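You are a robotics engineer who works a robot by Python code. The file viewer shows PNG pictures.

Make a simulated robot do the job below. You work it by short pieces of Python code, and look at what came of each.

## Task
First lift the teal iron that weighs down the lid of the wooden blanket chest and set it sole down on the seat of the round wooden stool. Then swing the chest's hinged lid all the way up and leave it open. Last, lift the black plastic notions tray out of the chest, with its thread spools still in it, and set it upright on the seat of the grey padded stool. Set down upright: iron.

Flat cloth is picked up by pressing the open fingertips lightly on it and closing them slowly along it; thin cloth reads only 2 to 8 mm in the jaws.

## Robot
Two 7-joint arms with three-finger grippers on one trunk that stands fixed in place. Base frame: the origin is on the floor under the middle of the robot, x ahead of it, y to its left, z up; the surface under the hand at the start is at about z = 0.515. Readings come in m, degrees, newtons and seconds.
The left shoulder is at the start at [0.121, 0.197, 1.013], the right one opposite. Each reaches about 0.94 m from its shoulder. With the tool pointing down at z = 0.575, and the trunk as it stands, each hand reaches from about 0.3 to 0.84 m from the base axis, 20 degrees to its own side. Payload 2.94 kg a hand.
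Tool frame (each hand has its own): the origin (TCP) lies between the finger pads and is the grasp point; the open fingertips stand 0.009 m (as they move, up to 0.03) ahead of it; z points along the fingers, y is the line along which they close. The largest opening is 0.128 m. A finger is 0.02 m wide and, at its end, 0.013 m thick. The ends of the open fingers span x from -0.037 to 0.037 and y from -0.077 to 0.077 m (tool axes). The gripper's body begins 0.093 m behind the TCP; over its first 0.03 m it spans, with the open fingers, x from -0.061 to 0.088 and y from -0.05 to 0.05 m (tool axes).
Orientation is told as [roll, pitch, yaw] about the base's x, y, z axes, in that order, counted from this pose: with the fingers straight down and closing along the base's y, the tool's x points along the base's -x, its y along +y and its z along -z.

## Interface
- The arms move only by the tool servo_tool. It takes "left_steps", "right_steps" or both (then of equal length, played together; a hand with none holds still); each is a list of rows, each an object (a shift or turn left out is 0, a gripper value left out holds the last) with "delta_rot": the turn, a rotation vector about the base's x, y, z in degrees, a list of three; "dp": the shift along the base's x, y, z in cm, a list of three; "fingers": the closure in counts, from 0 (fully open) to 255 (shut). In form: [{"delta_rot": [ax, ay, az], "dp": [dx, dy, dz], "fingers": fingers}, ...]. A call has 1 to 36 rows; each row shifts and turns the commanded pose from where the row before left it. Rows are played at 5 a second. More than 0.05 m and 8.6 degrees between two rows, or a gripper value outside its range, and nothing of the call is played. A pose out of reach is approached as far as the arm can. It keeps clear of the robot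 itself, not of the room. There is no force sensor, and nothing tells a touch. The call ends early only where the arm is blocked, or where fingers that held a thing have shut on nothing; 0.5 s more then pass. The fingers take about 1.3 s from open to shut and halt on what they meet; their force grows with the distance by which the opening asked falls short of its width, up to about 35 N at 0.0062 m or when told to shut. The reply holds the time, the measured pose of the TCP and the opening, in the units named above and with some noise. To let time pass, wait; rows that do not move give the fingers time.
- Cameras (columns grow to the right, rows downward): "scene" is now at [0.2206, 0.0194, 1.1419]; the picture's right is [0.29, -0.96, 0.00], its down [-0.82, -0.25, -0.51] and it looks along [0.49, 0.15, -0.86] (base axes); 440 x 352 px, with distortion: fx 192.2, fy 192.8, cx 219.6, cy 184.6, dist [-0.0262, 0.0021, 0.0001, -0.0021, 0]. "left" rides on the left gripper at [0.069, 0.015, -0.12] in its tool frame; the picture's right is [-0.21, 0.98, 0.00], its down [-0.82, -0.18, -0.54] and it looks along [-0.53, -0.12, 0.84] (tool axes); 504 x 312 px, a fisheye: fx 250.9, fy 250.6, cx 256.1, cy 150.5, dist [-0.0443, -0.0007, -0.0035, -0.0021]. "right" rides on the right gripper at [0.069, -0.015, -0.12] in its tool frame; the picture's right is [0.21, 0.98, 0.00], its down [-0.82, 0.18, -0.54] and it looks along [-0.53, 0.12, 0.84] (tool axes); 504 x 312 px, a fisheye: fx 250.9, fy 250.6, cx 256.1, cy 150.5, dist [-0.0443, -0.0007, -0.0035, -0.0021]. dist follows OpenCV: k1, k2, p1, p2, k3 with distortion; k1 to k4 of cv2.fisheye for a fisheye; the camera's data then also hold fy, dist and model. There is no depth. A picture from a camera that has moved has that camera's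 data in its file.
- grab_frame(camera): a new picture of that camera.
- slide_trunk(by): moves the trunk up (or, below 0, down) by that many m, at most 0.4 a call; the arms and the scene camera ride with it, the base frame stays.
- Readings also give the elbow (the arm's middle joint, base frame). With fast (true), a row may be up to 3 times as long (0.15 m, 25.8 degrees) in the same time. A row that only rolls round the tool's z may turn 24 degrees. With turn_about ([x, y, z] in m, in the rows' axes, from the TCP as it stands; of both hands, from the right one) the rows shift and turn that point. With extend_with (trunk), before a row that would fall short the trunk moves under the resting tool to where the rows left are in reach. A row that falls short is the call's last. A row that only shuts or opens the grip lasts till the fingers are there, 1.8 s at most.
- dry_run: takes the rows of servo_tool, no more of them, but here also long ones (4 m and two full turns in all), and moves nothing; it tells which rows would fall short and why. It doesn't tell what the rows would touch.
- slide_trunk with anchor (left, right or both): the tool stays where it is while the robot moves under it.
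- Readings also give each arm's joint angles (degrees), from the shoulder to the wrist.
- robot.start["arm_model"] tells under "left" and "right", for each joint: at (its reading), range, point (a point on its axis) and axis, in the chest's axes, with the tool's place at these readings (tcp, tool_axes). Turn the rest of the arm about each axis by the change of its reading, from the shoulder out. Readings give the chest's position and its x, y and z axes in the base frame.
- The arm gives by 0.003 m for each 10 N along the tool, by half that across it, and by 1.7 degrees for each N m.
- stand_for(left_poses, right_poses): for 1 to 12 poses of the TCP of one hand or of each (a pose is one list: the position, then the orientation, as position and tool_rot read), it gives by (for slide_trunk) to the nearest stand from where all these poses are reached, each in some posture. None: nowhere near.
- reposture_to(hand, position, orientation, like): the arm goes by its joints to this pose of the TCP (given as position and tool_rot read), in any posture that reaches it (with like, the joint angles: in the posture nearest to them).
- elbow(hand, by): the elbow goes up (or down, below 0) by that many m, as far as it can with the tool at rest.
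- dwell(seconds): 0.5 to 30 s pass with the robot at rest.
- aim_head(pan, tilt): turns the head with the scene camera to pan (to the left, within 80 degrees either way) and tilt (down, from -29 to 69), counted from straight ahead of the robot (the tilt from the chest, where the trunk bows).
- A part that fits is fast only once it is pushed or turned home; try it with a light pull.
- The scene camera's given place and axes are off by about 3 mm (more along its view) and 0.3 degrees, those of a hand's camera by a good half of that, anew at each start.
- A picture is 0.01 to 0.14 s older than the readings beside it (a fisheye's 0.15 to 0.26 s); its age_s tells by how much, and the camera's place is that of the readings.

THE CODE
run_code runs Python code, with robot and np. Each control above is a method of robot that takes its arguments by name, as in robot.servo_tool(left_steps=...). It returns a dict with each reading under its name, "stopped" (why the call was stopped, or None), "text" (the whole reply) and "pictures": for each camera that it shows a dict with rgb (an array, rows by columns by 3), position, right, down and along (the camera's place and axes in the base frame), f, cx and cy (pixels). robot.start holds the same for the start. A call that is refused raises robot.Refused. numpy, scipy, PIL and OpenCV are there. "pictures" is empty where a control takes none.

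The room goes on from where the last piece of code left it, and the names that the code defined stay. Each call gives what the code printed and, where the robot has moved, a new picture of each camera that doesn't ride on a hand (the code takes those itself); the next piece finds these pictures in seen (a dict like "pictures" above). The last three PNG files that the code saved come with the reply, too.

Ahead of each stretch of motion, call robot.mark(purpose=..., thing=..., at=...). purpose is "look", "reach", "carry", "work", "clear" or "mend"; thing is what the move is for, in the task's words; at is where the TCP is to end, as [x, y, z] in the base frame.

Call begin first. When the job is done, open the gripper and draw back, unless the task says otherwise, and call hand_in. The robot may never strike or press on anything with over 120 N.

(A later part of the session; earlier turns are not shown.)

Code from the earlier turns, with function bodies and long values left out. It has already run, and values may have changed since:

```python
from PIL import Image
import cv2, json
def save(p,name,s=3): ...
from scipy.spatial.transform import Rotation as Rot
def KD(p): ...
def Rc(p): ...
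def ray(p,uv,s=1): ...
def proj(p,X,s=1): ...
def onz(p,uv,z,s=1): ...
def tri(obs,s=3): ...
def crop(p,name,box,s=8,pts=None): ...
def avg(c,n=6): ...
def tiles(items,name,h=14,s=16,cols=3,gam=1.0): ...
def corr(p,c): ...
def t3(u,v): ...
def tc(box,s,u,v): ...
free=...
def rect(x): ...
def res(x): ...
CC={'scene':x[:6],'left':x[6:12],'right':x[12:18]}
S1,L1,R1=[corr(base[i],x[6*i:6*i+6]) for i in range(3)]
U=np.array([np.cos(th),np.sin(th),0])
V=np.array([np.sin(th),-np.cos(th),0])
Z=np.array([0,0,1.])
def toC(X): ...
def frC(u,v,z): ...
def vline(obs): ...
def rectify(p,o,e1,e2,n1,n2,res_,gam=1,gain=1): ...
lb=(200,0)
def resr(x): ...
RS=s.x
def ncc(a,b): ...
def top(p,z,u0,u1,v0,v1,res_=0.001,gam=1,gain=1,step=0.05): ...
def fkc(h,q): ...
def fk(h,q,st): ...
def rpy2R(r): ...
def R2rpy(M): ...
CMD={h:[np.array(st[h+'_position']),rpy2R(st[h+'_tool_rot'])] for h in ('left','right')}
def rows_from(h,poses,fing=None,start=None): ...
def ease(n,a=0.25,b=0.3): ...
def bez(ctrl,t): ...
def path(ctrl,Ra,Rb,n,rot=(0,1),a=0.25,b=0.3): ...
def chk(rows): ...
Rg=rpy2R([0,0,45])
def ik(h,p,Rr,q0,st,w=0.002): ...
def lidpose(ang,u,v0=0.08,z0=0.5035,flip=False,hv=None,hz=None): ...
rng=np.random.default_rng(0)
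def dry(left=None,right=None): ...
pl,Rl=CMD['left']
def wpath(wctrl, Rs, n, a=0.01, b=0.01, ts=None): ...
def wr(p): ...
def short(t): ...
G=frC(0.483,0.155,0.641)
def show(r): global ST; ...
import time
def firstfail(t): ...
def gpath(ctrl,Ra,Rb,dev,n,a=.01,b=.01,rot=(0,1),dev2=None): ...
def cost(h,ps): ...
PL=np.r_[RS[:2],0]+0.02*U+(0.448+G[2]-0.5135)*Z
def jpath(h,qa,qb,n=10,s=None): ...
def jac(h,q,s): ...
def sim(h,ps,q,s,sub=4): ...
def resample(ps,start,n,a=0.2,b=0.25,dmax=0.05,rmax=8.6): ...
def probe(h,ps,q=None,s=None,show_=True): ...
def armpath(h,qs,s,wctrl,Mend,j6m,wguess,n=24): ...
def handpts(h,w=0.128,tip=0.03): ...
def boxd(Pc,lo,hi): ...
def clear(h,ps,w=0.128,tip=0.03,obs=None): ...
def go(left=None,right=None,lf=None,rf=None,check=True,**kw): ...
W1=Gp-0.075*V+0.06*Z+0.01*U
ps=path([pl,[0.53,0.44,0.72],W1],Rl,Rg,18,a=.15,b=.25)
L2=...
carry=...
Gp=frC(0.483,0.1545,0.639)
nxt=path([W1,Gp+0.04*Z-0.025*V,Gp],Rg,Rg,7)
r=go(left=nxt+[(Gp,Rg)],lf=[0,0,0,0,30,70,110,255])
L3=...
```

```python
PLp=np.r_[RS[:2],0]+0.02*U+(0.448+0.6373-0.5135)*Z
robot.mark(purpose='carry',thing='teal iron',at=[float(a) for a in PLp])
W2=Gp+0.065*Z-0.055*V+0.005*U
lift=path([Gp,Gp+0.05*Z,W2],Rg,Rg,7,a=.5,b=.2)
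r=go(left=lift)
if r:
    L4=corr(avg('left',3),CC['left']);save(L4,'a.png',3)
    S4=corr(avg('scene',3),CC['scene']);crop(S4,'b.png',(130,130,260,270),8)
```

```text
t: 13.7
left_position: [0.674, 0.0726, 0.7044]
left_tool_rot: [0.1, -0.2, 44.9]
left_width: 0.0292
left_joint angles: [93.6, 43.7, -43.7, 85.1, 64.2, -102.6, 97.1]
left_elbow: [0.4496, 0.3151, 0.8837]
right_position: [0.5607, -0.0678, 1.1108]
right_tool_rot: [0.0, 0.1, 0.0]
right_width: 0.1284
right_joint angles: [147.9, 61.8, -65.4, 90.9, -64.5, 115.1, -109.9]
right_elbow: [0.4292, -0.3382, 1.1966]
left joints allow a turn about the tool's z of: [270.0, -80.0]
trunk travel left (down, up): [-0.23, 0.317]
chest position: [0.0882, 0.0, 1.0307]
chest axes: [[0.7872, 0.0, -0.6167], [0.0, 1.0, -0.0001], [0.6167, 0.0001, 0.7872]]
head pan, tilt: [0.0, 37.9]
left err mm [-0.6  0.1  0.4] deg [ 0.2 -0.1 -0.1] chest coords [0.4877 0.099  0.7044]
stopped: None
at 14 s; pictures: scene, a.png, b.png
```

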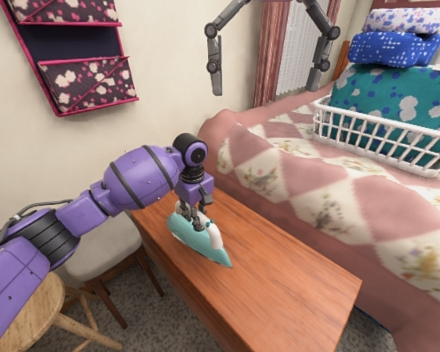

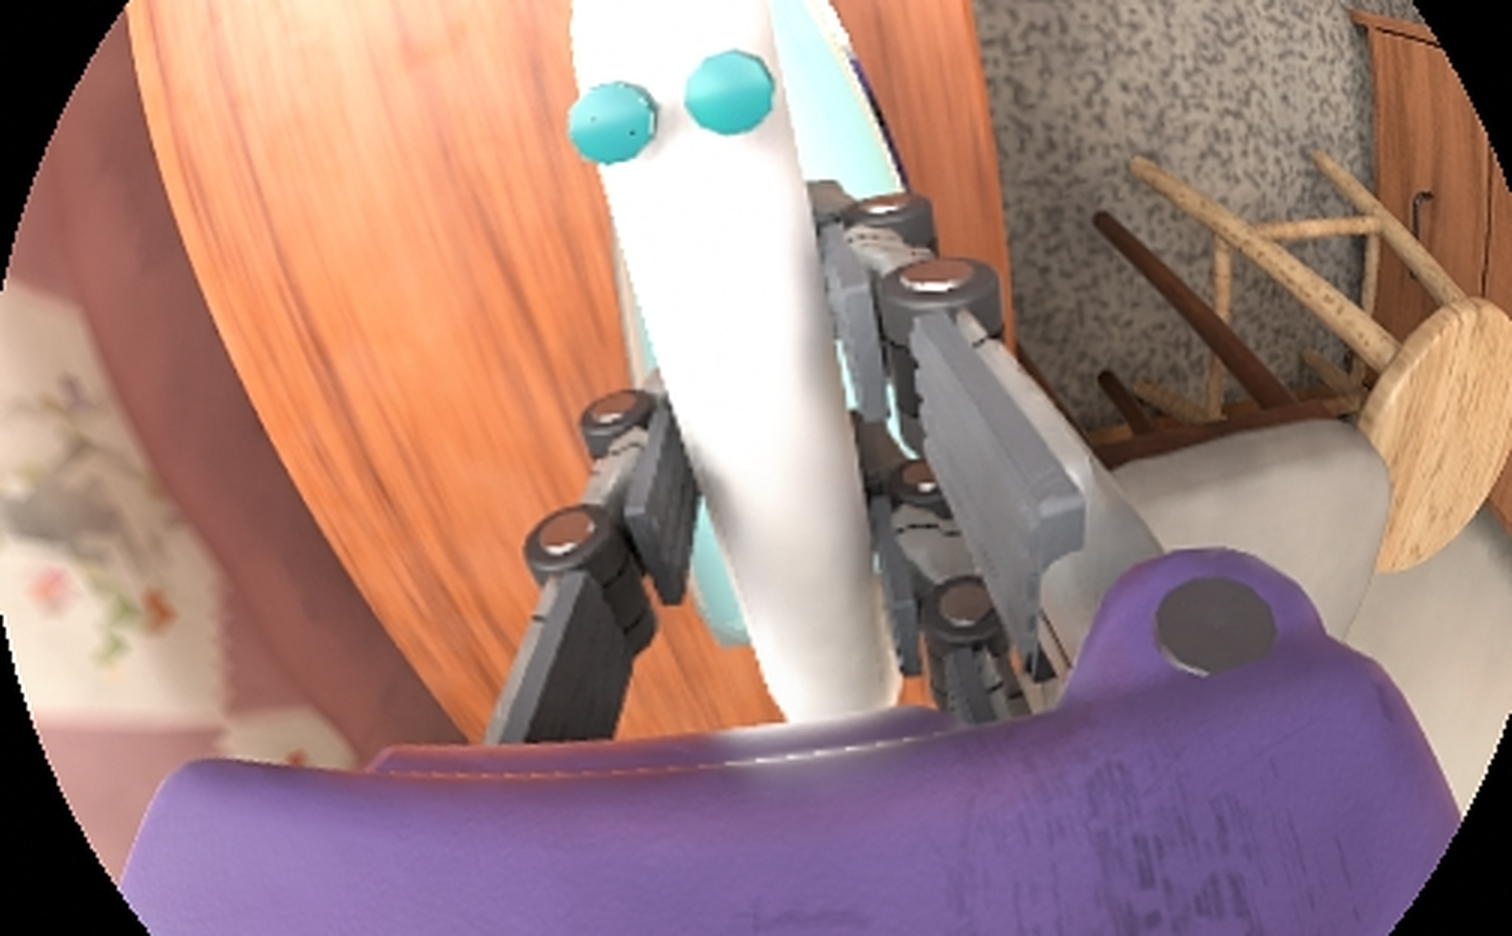

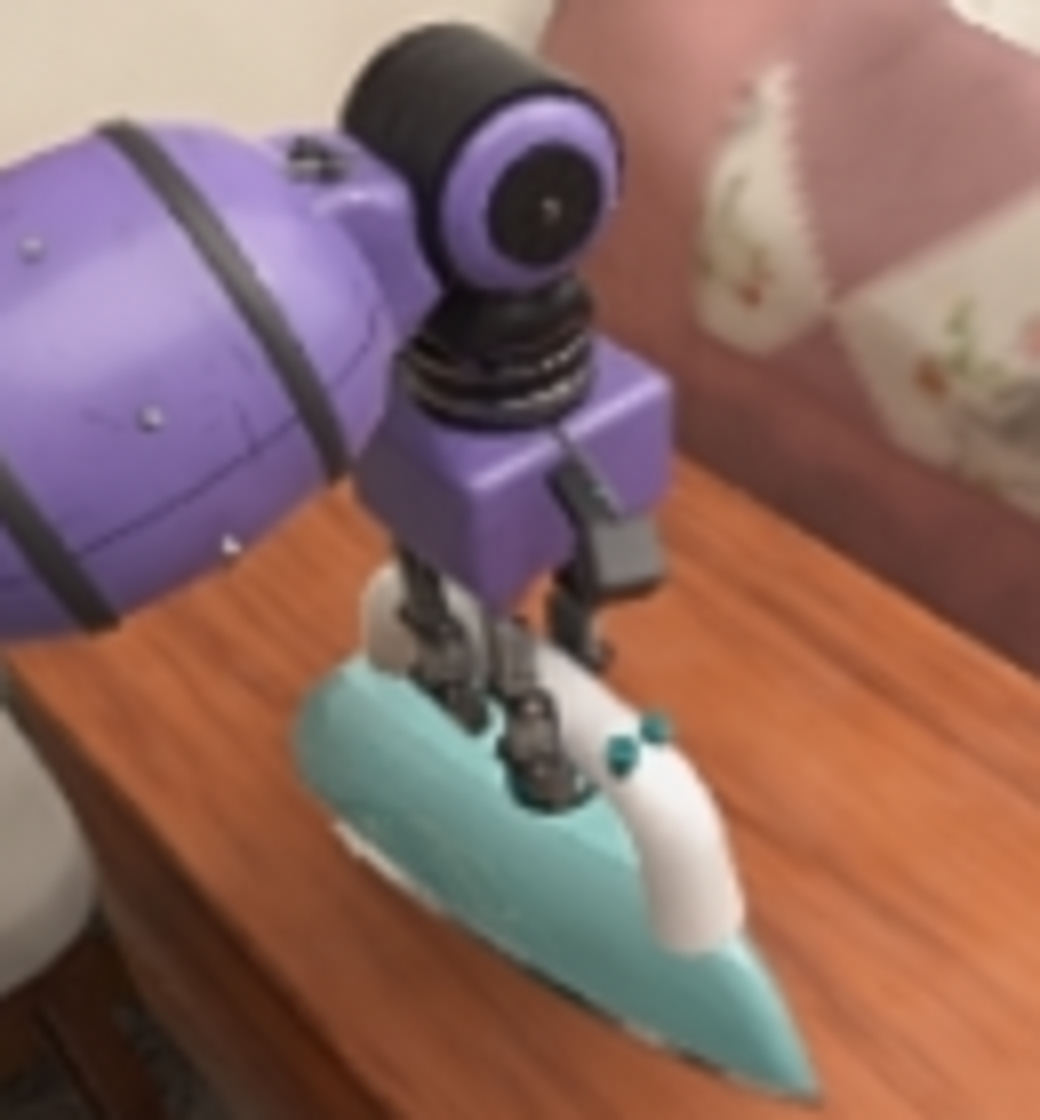

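```python
W3=PLp+0.03*Z
carry=path([W2,frC(0.50,-0.06,0.765),frC(0.64,-0.36,0.78),PLp+0.15*Z,W3],Rg,Rg,24,a=.2,b=.35)
print(chk(rows_from('left',carry)),clear('left',carry,0.03))
k,o=probe('left',carry);print(min(toC(x[2][3])[1] for x in o))
print(np.array([toC(p) for p,_ in carry])[::2].round(3))
r=go(left=carry)
if r:
    L5=corr(avg('left',3),CC['left']);circ=[[RS[0]+RS[3]*np.cos(a),RS[1]+RS[3]*np.sin(a),0.446] for a in np.linspace(0,2*np.pi,60)]
    crop(L5,'a.png',(0,0,504,312),3,circ)
    R5=corr(avg('right',3),CC['right']);crop(R5,'b.png',(380,10,504,130),8,circ)
```

```text
(np.float64(4.231709578708769), np.float64(0.0)) {'chest': (0.161, 1), 'bed': (0.316, 1), 'wall': (0.122, 24), 'dresser': (0.164, 24), 'grey': (0.151, 15), 'org': (0.058, 18), 'basket': (0.695, 1)}
ok [ 39.  81. -10.  52.  86. -75.  20.]
-0.6059660542419592
[[ 0.488  0.095  0.706]
 [ 0.493  0.062  0.717]
 [ 0.509 -0.005  0.733]
 [ 0.537 -0.084  0.745]
 [ 0.572 -0.161  0.751]
 [ 0.612 -0.235  0.751]
 [ 0.657 -0.306  0.744]
 [ 0.707 -0.373  0.728]
 [ 0.756 -0.429  0.699]
 [ 0.791 -0.462  0.662]
 [ 0.805 -0.474  0.627]
 [ 0.808 -0.476  0.607]]
t: 19.6
left_position: [0.4943, 0.7055, 0.6035]
left_tool_rot: [0.1, -0.1, 45.2]
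left_width: 0.0292
left_joint angles: [46.6, 89.8, -35.2, 53.7, 104.1, -65.2, 19.8]
left_elbow: [0.2278, 0.5424, 0.9767]
right_position: [0.5595, -0.0687, 1.1108]
right_tool_rot: [-0.1, 0.1, 0.0]
right_width: 0.1284
right_joint angles: [147.8, 61.8, -65.4, 91.0, -64.5, 115.1, -109.9]
right_elbow: [0.4323, -0.3418, 1.1922]
left joints allow a turn about the tool's z of: [190.0, -150.0]
trunk travel left (down, up): [-0.23, 0.317]
chest position: [0.0884, 0.0004, 1.0307]
chest axes: [[0.7873, -0.0005, -0.6165], [0.0, 1.0, -0.0009], [0.6165, 0.0007, 0.7873]]
head pan, tilt: [0.0, 37.9]
left err mm [ 0.7 -0.2  1.7] deg [0.1 0.  0.2] chest coords [ 0.8086 -0.4754  0.6035]
stopped: None
at 20 s; pictures: scene, a.png, b.png
```

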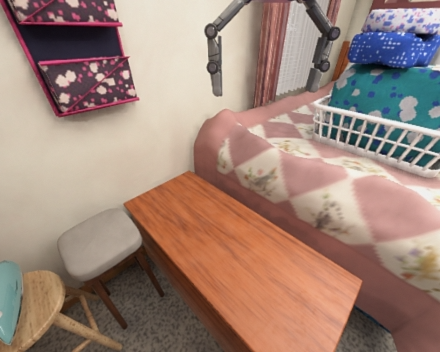

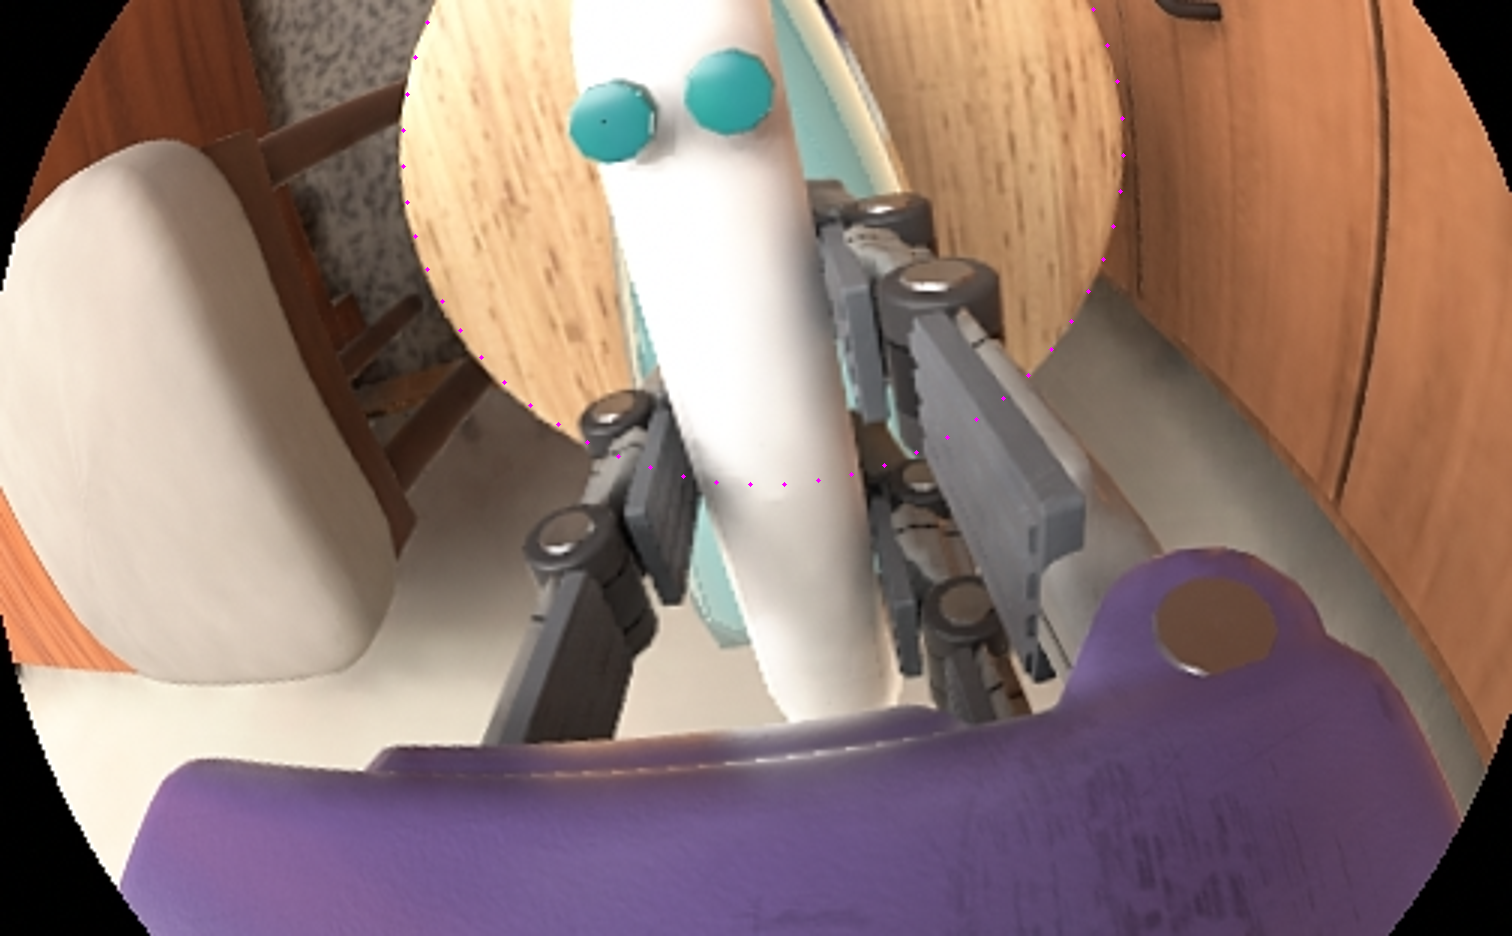

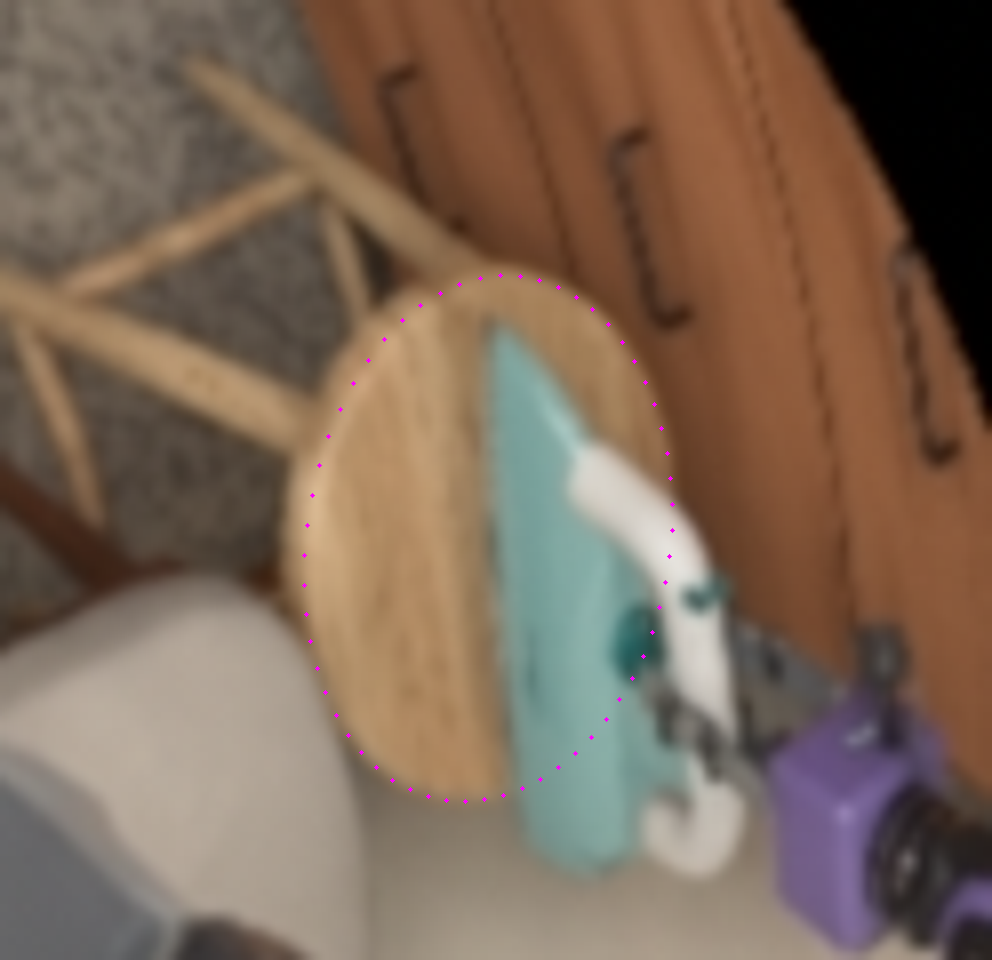

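```python
def bp(a,s1=1.5,s2=8):
    a=a.astype(np.float32).mean(2);return cv2.GaussianBlur(a,(0,0),s1)-cv2.GaussianBlur(a,(0,0),s2)
def shift(pa,pb,u0,u1,v0,v1,z,res_=0.001,m=12,s1=1.5):
    n1,n2=int(round((v1-v0)/res_)),int(round((u1-u0)/res_))
    a=bp(rectify(pa,frC(u0-m*res_,v0-m*res_,z),V,U,n1+2*m,n2+2*m,res_),s1)[m:-m,m:-m];b=bp(rectify(pb,frC(u0-m*res_,v0-m*res_,z),V,U,n1+2*m,n2+2*m,res_),s1)
    c=cv2.matchTemplate(b,a,cv2.TM_CCOEFF_NORMED);c=cv2.resize(c,None,fx=10,fy=10,interpolation=cv2.INTER_CUBIC);j,i=np.unravel_index(c.argmax(),c.shape)
    return round(((j+.5)/10-.5-m)*res_*1000,1),round(((i+.5)/10-.5-m)*res_*1000,1),round(float(c.max()),2)
for z in (0.442,0.446,0.450,0.454):
    print(z,shift(L5,L1,0.74,0.84,-0.40,-0.36,z),shift(L5,L1,0.73,0.80,-0.59,-0.55,z))
for z in (0.510,0.513,0.516):
    print('lid',z,shift(L3,L1,0.41,0.5,0.02,0.07,z),shift(L2,L1,0.41,0.55,0.02,0.07,z),shift(L3,L2,0.41,0.52,0.28,0.36,z),shift(L3,L2,0.41,0.5,0.02,0.07,z))
Image.fromarray(np.hstack([top(p,0.448,0.62,0.96,-0.65,-0.3,0.0006) for p in (L1,L5)])).save('a.png')
# grey stool: silhouettes
for q in [(2,490),(30,555),(65,615),(100,650)]:
    o,d=ray(L5,q,3);print([toC(o+d*((frC(0,v,0)-o)@V)/(d@V)).round(3) for v in (-0.15,-0.08,-0.04)])
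print(toC(tri([(L5,t3(65,425)),(L1,tc(lb,7,527,760))],1)[0]))
```

```text
0.442 (np.float64(-0.7), np.float64(-3.6), 0.85) (np.float64(7.4), np.float64(8.6), 0.04)
0.446 (np.float64(-1.2), np.float64(-2.3), 0.86) (np.float64(6.6), np.float64(8.4), 0.05)
0.45 (np.float64(-1.2), np.float64(-0.6), 0.87) (np.float64(6.6), np.float64(7.6), 0.05)
0.454 (np.float64(-1.3), np.float64(1.2), 0.86) (np.float64(5.6), np.float64(7.6), 0.05)
lid 0.51 (np.float64(-9.4), np.float64(1.4), 0.18) (np.float64(-7.6), np.float64(-0.7), 0.26) (np.float64(-0.4), np.float64(1.7), 0.98) (np.float64(-1.6), np.float64(1.3), 0.76)
lid 0.513 (np.float64(-8.4), np.float64(-1.7), 0.18) (np.float64(-6.6), np.float64(-2.7), 0.25) (np.float64(-0.2), np.float64(1.4), 0.99) (np.float64(-1.4), np.float64(0.6), 0.76)
lid 0.516 (np.float64(-7.4), np.float64(-4.6), 0.18) (np.float64(-5.6), np.float64(-4.8), 0.25) (np.float64(0.3), np.float64(1.3), 0.99) (np.float64(-1.2), np.float64(-0.4), 0.76)
[array([ 0.772, -0.15 ,  0.59 ]), array([ 0.779, -0.08 ,  0.562]), array([ 0.783, -0.04 ,  0.546])]
[array([ 0.804, -0.15 ,  0.594]), array([ 0.817, -0.08 ,  0.567]), array([ 0.825, -0.04 ,  0.551])]
[array([ 0.837, -0.15 ,  0.595]), array([ 0.857, -0.08 ,  0.569]), array([ 0.868, -0.04 ,  0.554])]
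[array([ 0.862, -0.15 ,  0.59 ]), array([ 0.888, -0.08 ,  0.563]), array([ 0.902, -0.04 ,  0.547])]
[ 0.7829 -0.1715  0.5517]
at 20 s; pictures: a.png
```

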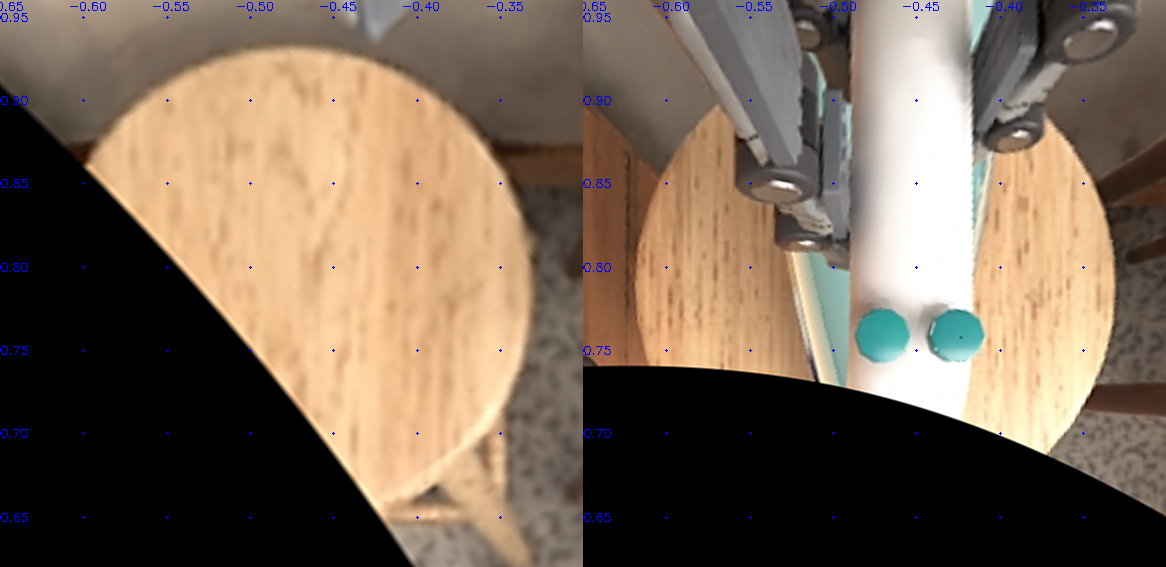

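```python
PLp=frC(0.8115,-0.476,0.5700)
r=go(left=path([W3,PLp],Rg,Rg,6,a=.2,b=.7))
if r:
    L6=corr(avg('left',3),CC['left']);save(L6,'a.png',3)
    R6=corr(avg('right',3),CC['right']);crop(R6,'b.png',(380,10,504,130),8)
```

```text
t: 21.0
left_position: [0.4967, 0.7077, 0.5722]
left_tool_rot: [0.1, 0.1, 45.1]
left_width: 0.0292
left_joint angles: [49.8, 84.6, -36.1, 47.5, 101.2, -65.3, 17.1]
left_elbow: [0.2402, 0.5349, 0.9444]
right_position: [0.5595, -0.0688, 1.1109]
right_tool_rot: [0.0, 0.1, 0.0]
right_width: 0.1284
right_joint angles: [147.8, 61.8, -65.4, 91.0, -64.5, 115.1, -109.9]
right_elbow: [0.4323, -0.3418, 1.1922]
left joints allow a turn about the tool's z of: [190.0, -150.0]
trunk travel left (down, up): [-0.23, 0.317]
chest position: [0.0884, 0.0004, 1.0308]
chest axes: [[0.7873, -0.0005, -0.6165], [0.0, 1.0, -0.0009], [0.6165, 0.0007, 0.7873]]
head pan, tilt: [0.0, 37.9]
left err mm [ 0.8 -0.3  2.2] deg [-0.   0.1  0.1] chest coords [ 0.8119 -0.4752  0.5722]
stopped: None
at 21 s; pictures: scene, a.png, b.png
```

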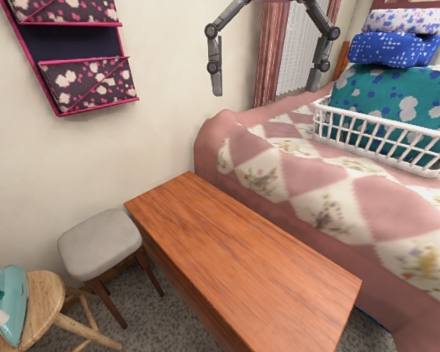

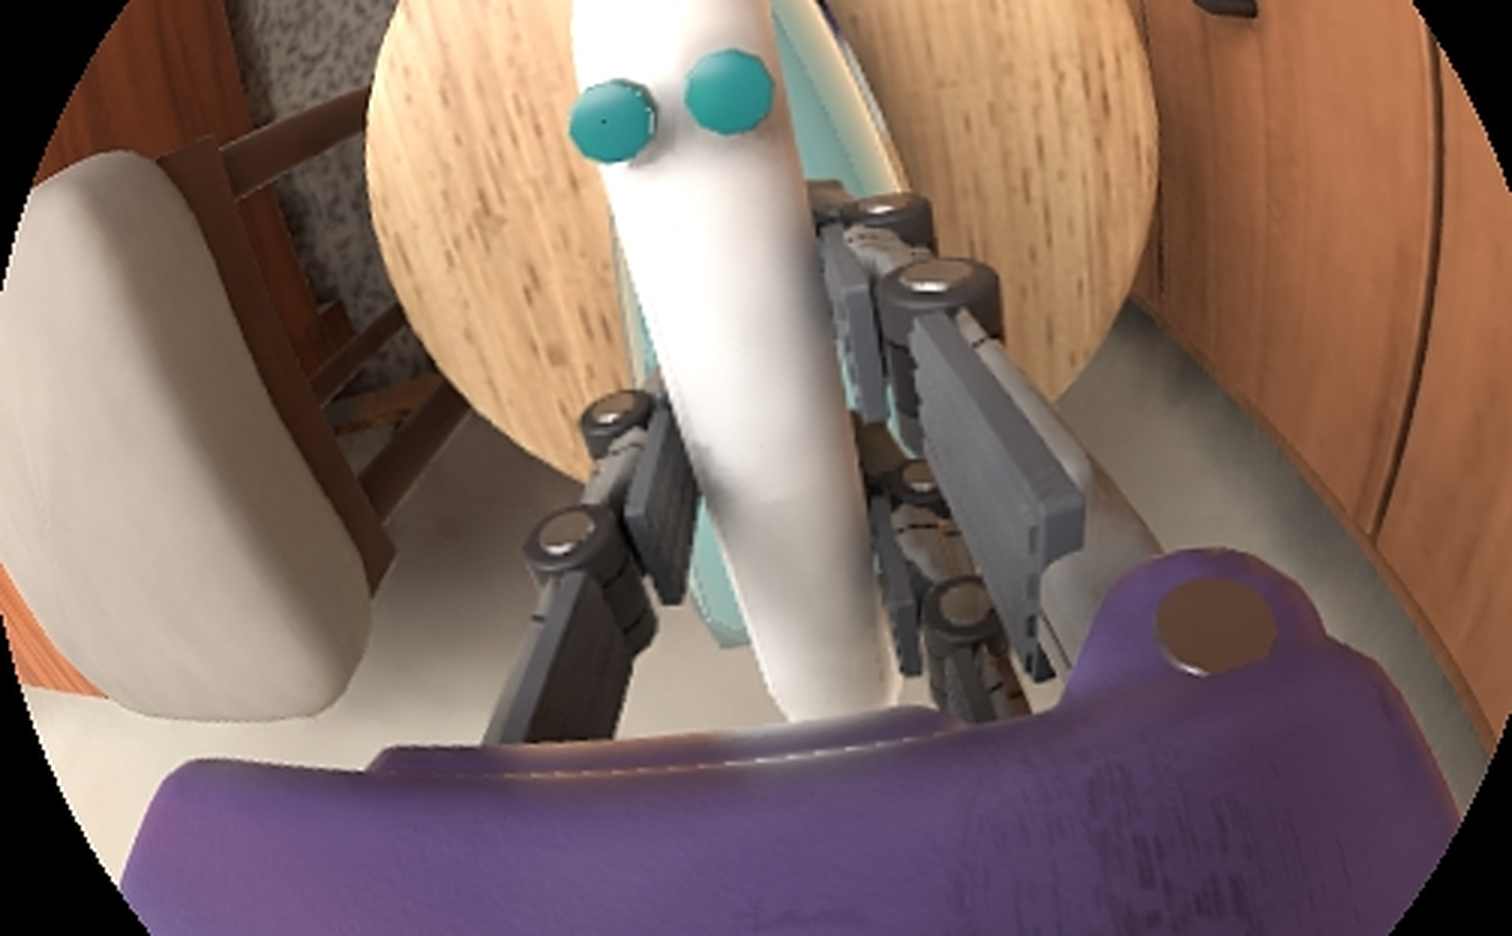

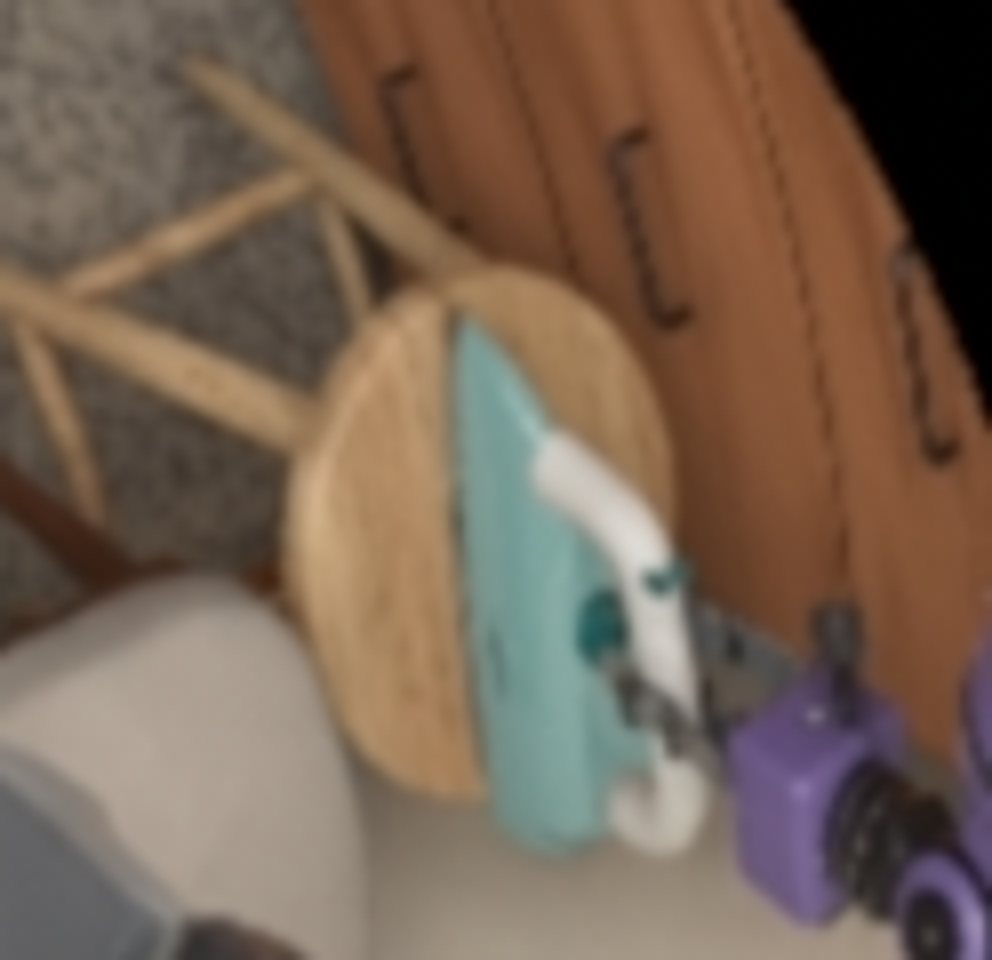

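```python
for z in (0.440,0.444,0.448,0.452,0.456):
    print(z,shift(L6,L1,0.75,0.84,-0.40,-0.36,z),shift(L6,L5,0.75,0.84,-0.40,-0.36,z,0.0005),shift(L6,L5,0.75,0.80,-0.60,-0.555,z,0.0005))
qr=np.array(ST['right_joint angles'])
pre=lidpose(0,-0.085,v0=0.075)
ok=[];t0=time.time();N=0
while time.time()-t0<50:
    N+=1
    mid=np.array([rng.uniform(0.35,0.65),rng.uniform(-0.85,-0.5),rng.uniform(0.95,1.25)]);j6m=rng.uniform(45,65)
    ps,Q=armpath('right',qr,ST,[wr(CMD['right']),mid,wr(pre)],pre[1],j6m,[55,80,-110],n=24)
    ps=resample(ps,CMD['right'],36,.08,.12)
    t=dry(right=ps)
    if 'short' not in t: ok.append((cost('right',ps),mid,j6m,ps))
print(N,len(ok))
for o in sorted(ok,key=lambda o:o[0][0]+o[0][1]*0.3): print(np.round(o[0]),o[1].round(2),round(o[2]),np.round(chk(rows_from('right',o[3])),1),{k:v for k,v in clear('right',o[3],0.06).items() if k in('chest','bed')})
```

```text
0.44 (np.float64(-0.6), np.float64(-2.6), 0.87) (np.float64(-0.1), np.float64(2.0), 0.98) (np.float64(0.3), np.float64(0.5), 0.99)
0.444 (np.float64(-0.6), np.float64(-0.7), 0.87) (np.float64(-0.1), np.float64(2.2), 0.99) (np.float64(0.3), np.float64(0.3), 1.0)
0.448 (np.float64(-0.8), np.float64(0.9), 0.87) (np.float64(-0.1), np.float64(2.3), 0.99) (np.float64(0.3), np.float64(0.2), 0.99)
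0.452 (np.float64(-1.2), np.float64(2.7), 0.87) (np.float64(0.1), np.float64(2.6), 0.98) (np.float64(0.3), np.float64(-0.2), 0.99)
0.456 (np.float64(-1.2), np.float64(4.6), 0.86) (np.float64(0.2), np.float64(2.7), 0.98) (np.float64(0.3), np.float64(-0.3), 0.99)
157 28
[ 76. 234.] [ 0.52 -0.58  1.21] 62 [4.4 7.7] {'chest': (0.028, 32), 'bed': (0.156, 25)}
[ 76. 242.] [ 0.49 -0.58  1.16] 52 [4.3 7.8] {'chest': (0.029, 32), 'bed': (0.163, 25)}
[ 80. 236.] [ 0.47 -0.74  1.02] 61 [3.9 7.6] {'chest': (0.041, 32), 'bed': (0.109, 25)}
[ 79. 241.] [ 0.37 -0.65  0.96] 54 [4.  7.8] {'chest': (0.041, 32), 'bed': (0.151, 26)}
[ 78. 245.] [ 0.45 -0.62  1.12] 51 [4.2 7.9] {'chest': (0.035, 32), 'bed': (0.159, 26)}
[ 81. 235.] [ 0.41 -0.72  1.05] 64 [4.3 7.7] {'chest': (0.045, 32), 'bed': (0.133, 25)}
[ 78. 248.] [ 0.36 -0.62  0.95] 46 [4.  7.9] {'chest': (0.035, 31), 'bed': (0.163, 26)}
[ 79. 249.] [ 0.47 -0.65  1.11] 47 [4. 8.] {'chest': (0.036, 31), 'bed': (0.145, 26)}
[ 80. 247.] [ 0.43 -0.68  1.07] 50 [4.  7.9] {'chest': (0.042, 31), 'bed': (0.142, 26)}
[ 81. 250.] [ 0.48 -0.66  1.15] 48 [4.1 8.1] {'chest': (0.04, 31), 'bed': (0.146, 26)}
[ 81. 249.] [ 0.4  -0.71  1.02] 50 [4. 8.] {'chest': (0.047, 31), 'bed': (0.137, 26)}
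[ 82. 247.] [ 0.36 -0.73  0.95] 51 [4. 8.] {'chest': (0.054, 31), 'bed': (0.135, 26)}
[ 83. 246.] [ 0.45 -0.73  1.13] 56 [4.2 8. ] {'chest': (0.047, 32), 'bed': (0.13, 26)}
[ 83. 248.] [ 0.58 -0.68  1.22] 49 [4.1 8.1] {'chest': (0.033, 32), 'bed': (0.125, 26)}
[ 85. 244.] [ 0.42 -0.79  1.07] 59 [4.1 7.9] {'chest': (0.054, 32), 'bed': (0.113, 26)}
[ 83. 251.] [ 0.36 -0.74  0.97] 49 [4.  8.1] {'chest': (0.055, 33), 'bed': (0.131, 26)}
[ 83. 255.] [ 0.39 -0.72  1.02] 45 [4.  8.2] {'chest': (0.053, 33), 'bed': (0.133, 26)}
[ 87. 243.] [ 0.51 -0.8   1.18] 61 [4.2 7.9] {'chest': (0.048, 32), 'bed': (0.107, 26)}
[ 85. 253.] [ 0.49 -0.72  1.11] 46 [3.9 8.2] {'chest': (0.043, 31), 'bed': (0.12, 26)}
[ 86. 253.] [ 0.37 -0.77  0.97] 48 [4.1 8.2] {'chest': (0.055, 36), 'bed': (0.117, 26)}
[ 90. 246.] [ 0.53 -0.79  1.25] 59 [4.4 8.1] {'chest': (0.048, 32), 'bed': (0.113, 26)}
[ 90. 247.] [ 0.5  -0.84  1.07] 55 [3.9 8. ] {'chest': (0.053, 32), 'bed': (0.083, 26)}
[ 89. 254.] [ 0.55 -0.74  1.22] 48 [4.1 8.3] {'chest': (0.042, 32), 'bed': (0.117, 26)}
[ 92. 261.] [ 0.46 -0.78  1.16] 45 [4.2 8.5] {'chest': (0.054, 33), 'bed': (0.11, 26)}
[ 95. 254.] [ 0.52 -0.83  1.18] 51 [4.1 8.4] {'chest': (0.053, 32), 'bed': (0.09, 26)}
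[ 95. 258.] [ 0.52 -0.83  1.12] 46 [4.  8.5] {'chest': (0.053, 33), 'bed': (0.079, 25)}
[ 96. 257.] [ 0.62 -0.76  1.25] 46 [4.  8.5] {'chest': (0.038, 31), 'bed': (0.1, 26)}
[ 99. 261.] [ 0.52 -0.82  1.24] 47 [4.3 8.6] {'chest': (0.054, 33), 'bed': (0.098, 26)}
at 21 s; pictures: scene
```

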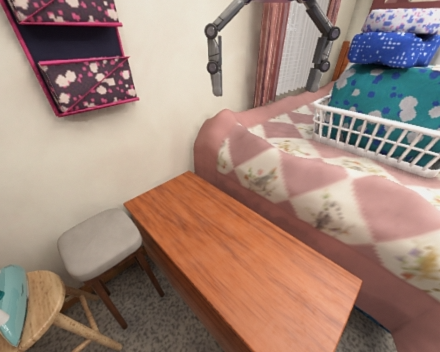

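```python
sel=min(ok,key=lambda o:np.linalg.norm(o[1]-[0.41,-0.72,1.05])+abs(o[2]-64)*0.002);rps=sel[3]
WL=frC(0.53,-0.19,0.755)
PL2=PLp-0.002*Z
robot.mark(purpose='clear',thing='teal iron',at=[float(a) for a in PL2+0.08*Z])
up=path([PL2,PL2+0.06*Z,PL2+0.085*Z-0.012*U+0.012*V],Rg,Rg,5,a=.4,b=.2)
r=go(left=[(PL2,Rg),(PL2,Rg)]+up,lf=[255,130]+[130]*5)
if r:
    L7=corr(avg('left',3),CC['left']);save(L7,'a.png',3)
    R7=corr(avg('right',3),CC['right']);crop(R7,'b.png',(380,10,504,130),8)
```

```text
t: 23.9
left_position: [0.4942, 0.6925, 0.6544]
left_tool_rot: [0.2, 0.0, 45.1]
left_width: 0.0624
left_joint angles: [43.6, 97.6, -34.5, 61.8, 108.9, -65.8, 23.4]
left_elbow: [0.2194, 0.5498, 1.0199]
right_position: [0.5582, -0.0688, 1.1118]
right_tool_rot: [0.0, 0.0, 0.0]
right_width: 0.1284
right_joint angles: [148.0, 61.8, -65.3, 90.9, -64.5, 115.2, -109.9]
right_elbow: [0.4323, -0.3418, 1.1922]
left joints allow a turn about the tool's z of: [190.0, -150.0]
trunk travel left (down, up): [-0.23, 0.317]
chest position: [0.0883, -0.0008, 1.0292]
chest axes: [[0.7871, 0.0, -0.6168], [0.0, 1.0, 0.0], [0.6168, 0.0, 0.7871]]
head pan, tilt: [0.0, 37.9]
left err mm [-1.7  1.5  1.4] deg [0.1 0.1 0.1] chest coords [ 0.7994 -0.4662  0.6544]
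stopped: None
at 24 s; pictures: scene, a.png, b.png
```

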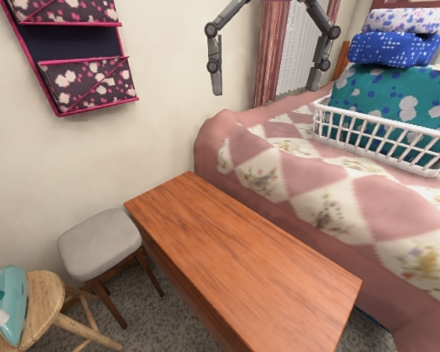

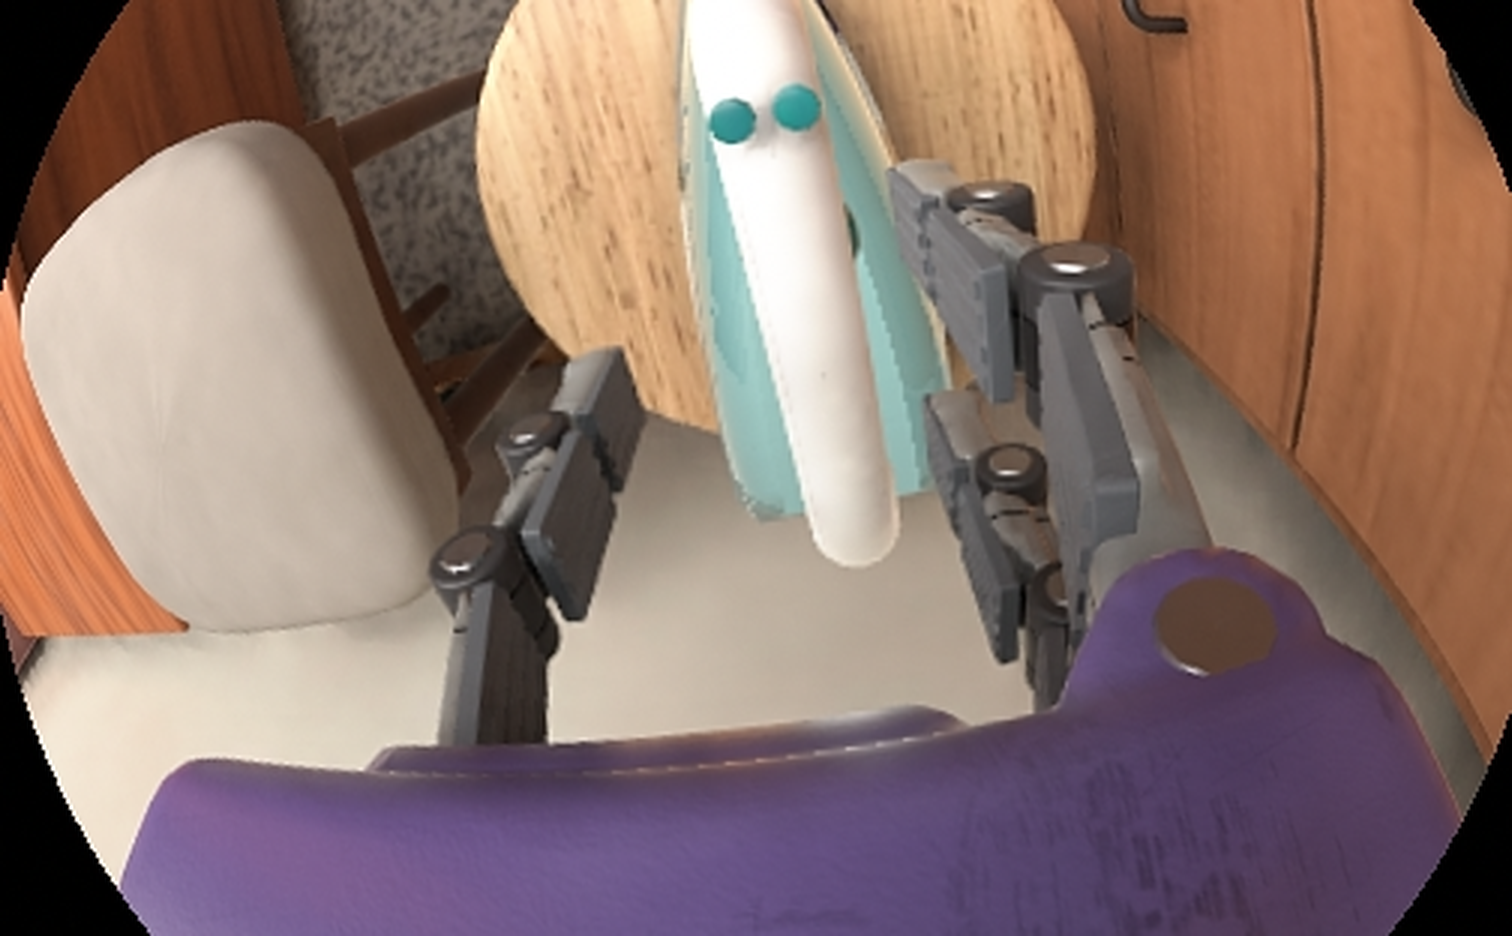

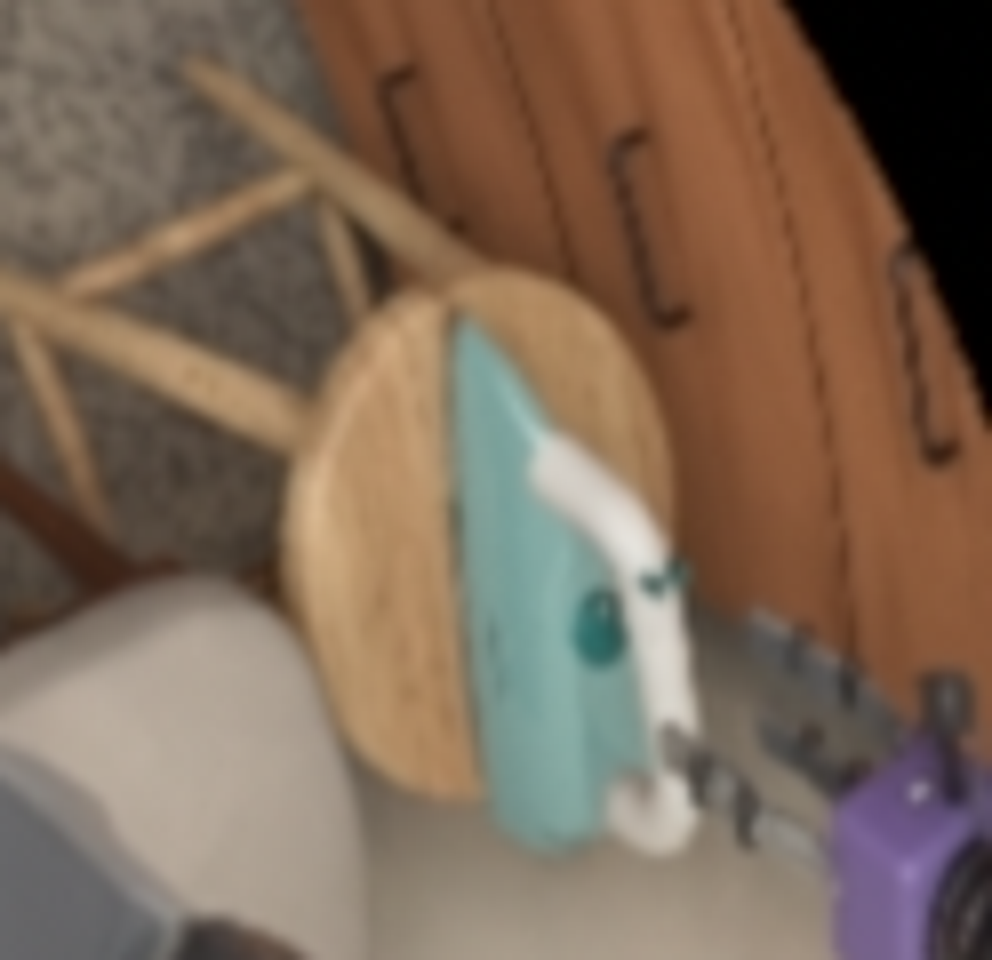

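```python
WL=frC(0.52,-0.17,0.70)
p0=CMD['left'][0]
lps=path([p0,frC(0.70,-0.37,0.675),WL],Rg,Rg,18,a=.25,b=.35);lps+=[lps[-1]]*18
probe('left',lps);k,o=probe('right',rps)
print(np.array([np.r_[toC(x[2][3]),toC(x[2][5]),toC(p[0])] for x,p in zip(o,rps)])[::3].round(2))
robot.mark(purpose='reach',thing="chest's hinged lid",at=[float(a) for a in lidpose(0,-0.02,v0=0.075)[0]])
r=go(left=lps,right=rps,rf=[int(x) for x in np.clip(np.linspace(0,165*2,36),0,165)])
if r:
    R8=corr(avg('right',3),CC['right']);save(R8,'a.png',3)
    L8=corr(avg('left',3),CC['left']);save(L8,'b.png',3)
```

```text
ok [ 62.  86. -31. 121.  80. -86.  96.]
ok [  52.   64. -127.   77.   71.  104. -113.]
[[ 0.02  0.22  1.19  0.3   0.12  1.35  0.3   0.12  1.11]
 [-0.07  0.25  1.15  0.22  0.17  1.3   0.25  0.1   1.07]
 [-0.2   0.24  1.12  0.12  0.22  1.23  0.19  0.09  1.05]
 [-0.29  0.19  1.13  0.04  0.25  1.17  0.14  0.1   1.03]
 [-0.33  0.14  1.15 -0.02  0.27  1.11  0.11  0.11  1.  ]
 [-0.35  0.11  1.16 -0.08  0.28  1.05  0.09  0.13  0.98]
 [-0.36  0.1   1.16 -0.14  0.28  0.98  0.06  0.16  0.93]
 [-0.35  0.11  1.16 -0.19  0.27  0.91  0.03  0.18  0.88]
 [-0.33  0.15  1.14 -0.23  0.25  0.83 -0.    0.18  0.8 ]
 [-0.29  0.2   1.08 -0.27  0.22  0.74 -0.04  0.16  0.71]
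 [-0.24  0.23  0.96 -0.3   0.16  0.64 -0.07  0.12  0.6 ]
 [-0.23  0.19  0.84 -0.32  0.09  0.53 -0.08  0.08  0.52]]
t: 25.7
left_position: [0.4946, 0.591, 0.6681]
left_tool_rot: [0.3, -0.2, 45.2]
left_width: 0.0624
left_joint angles: [38.4, 107.2, -34.4, 86.0, 108.4, -57.1, 42.4]
left_elbow: [0.2112, 0.5418, 1.077]
right_position: [0.4845, -0.1154, 1.0599]
right_tool_rot: [25.0, 11.5, -4.6]
right_width: 0.0997
right_joint angles: [147.6, 89.6, -77.9, 111.2, -41.8, 87.7, -112.8]
right_elbow: [0.3235, -0.4756, 1.1674]
left joints allow a turn about the tool's z of: [210.0, -130.0]
right joints allow a turn about the tool's z of: [290.0, -10.0]
trunk travel left (down, up): [-0.23, 0.317]
chest position: [0.0883, -0.0009, 1.0296]
chest axes: [[0.7873, -0.0001, -0.6165], [0.0001, 1.0, 0.0], [0.6165, -0.0001, 0.7873]]
head pan, tilt: [0.0, 37.9]
stopped in row 7 (right hand): the arm was blocked (arm near the robot's body); the commanded pose is now the measured one
left err mm [-11.9 305.5 -31.9] deg [0.4 0.1 0.2] chest coords [ 0.7278 -0.3942  0.6681]
right err mm [232.1 200.4 556.4] deg [ 51.1 132.5 -89.7] chest coords [0.2207 0.0977 1.0599]
stopped: stopped in row 7 (right hand): the arm was blocked (arm near the robot's body); the commanded pose is now the measured one
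at 26 s; pictures: scene, a.png, b.png
```

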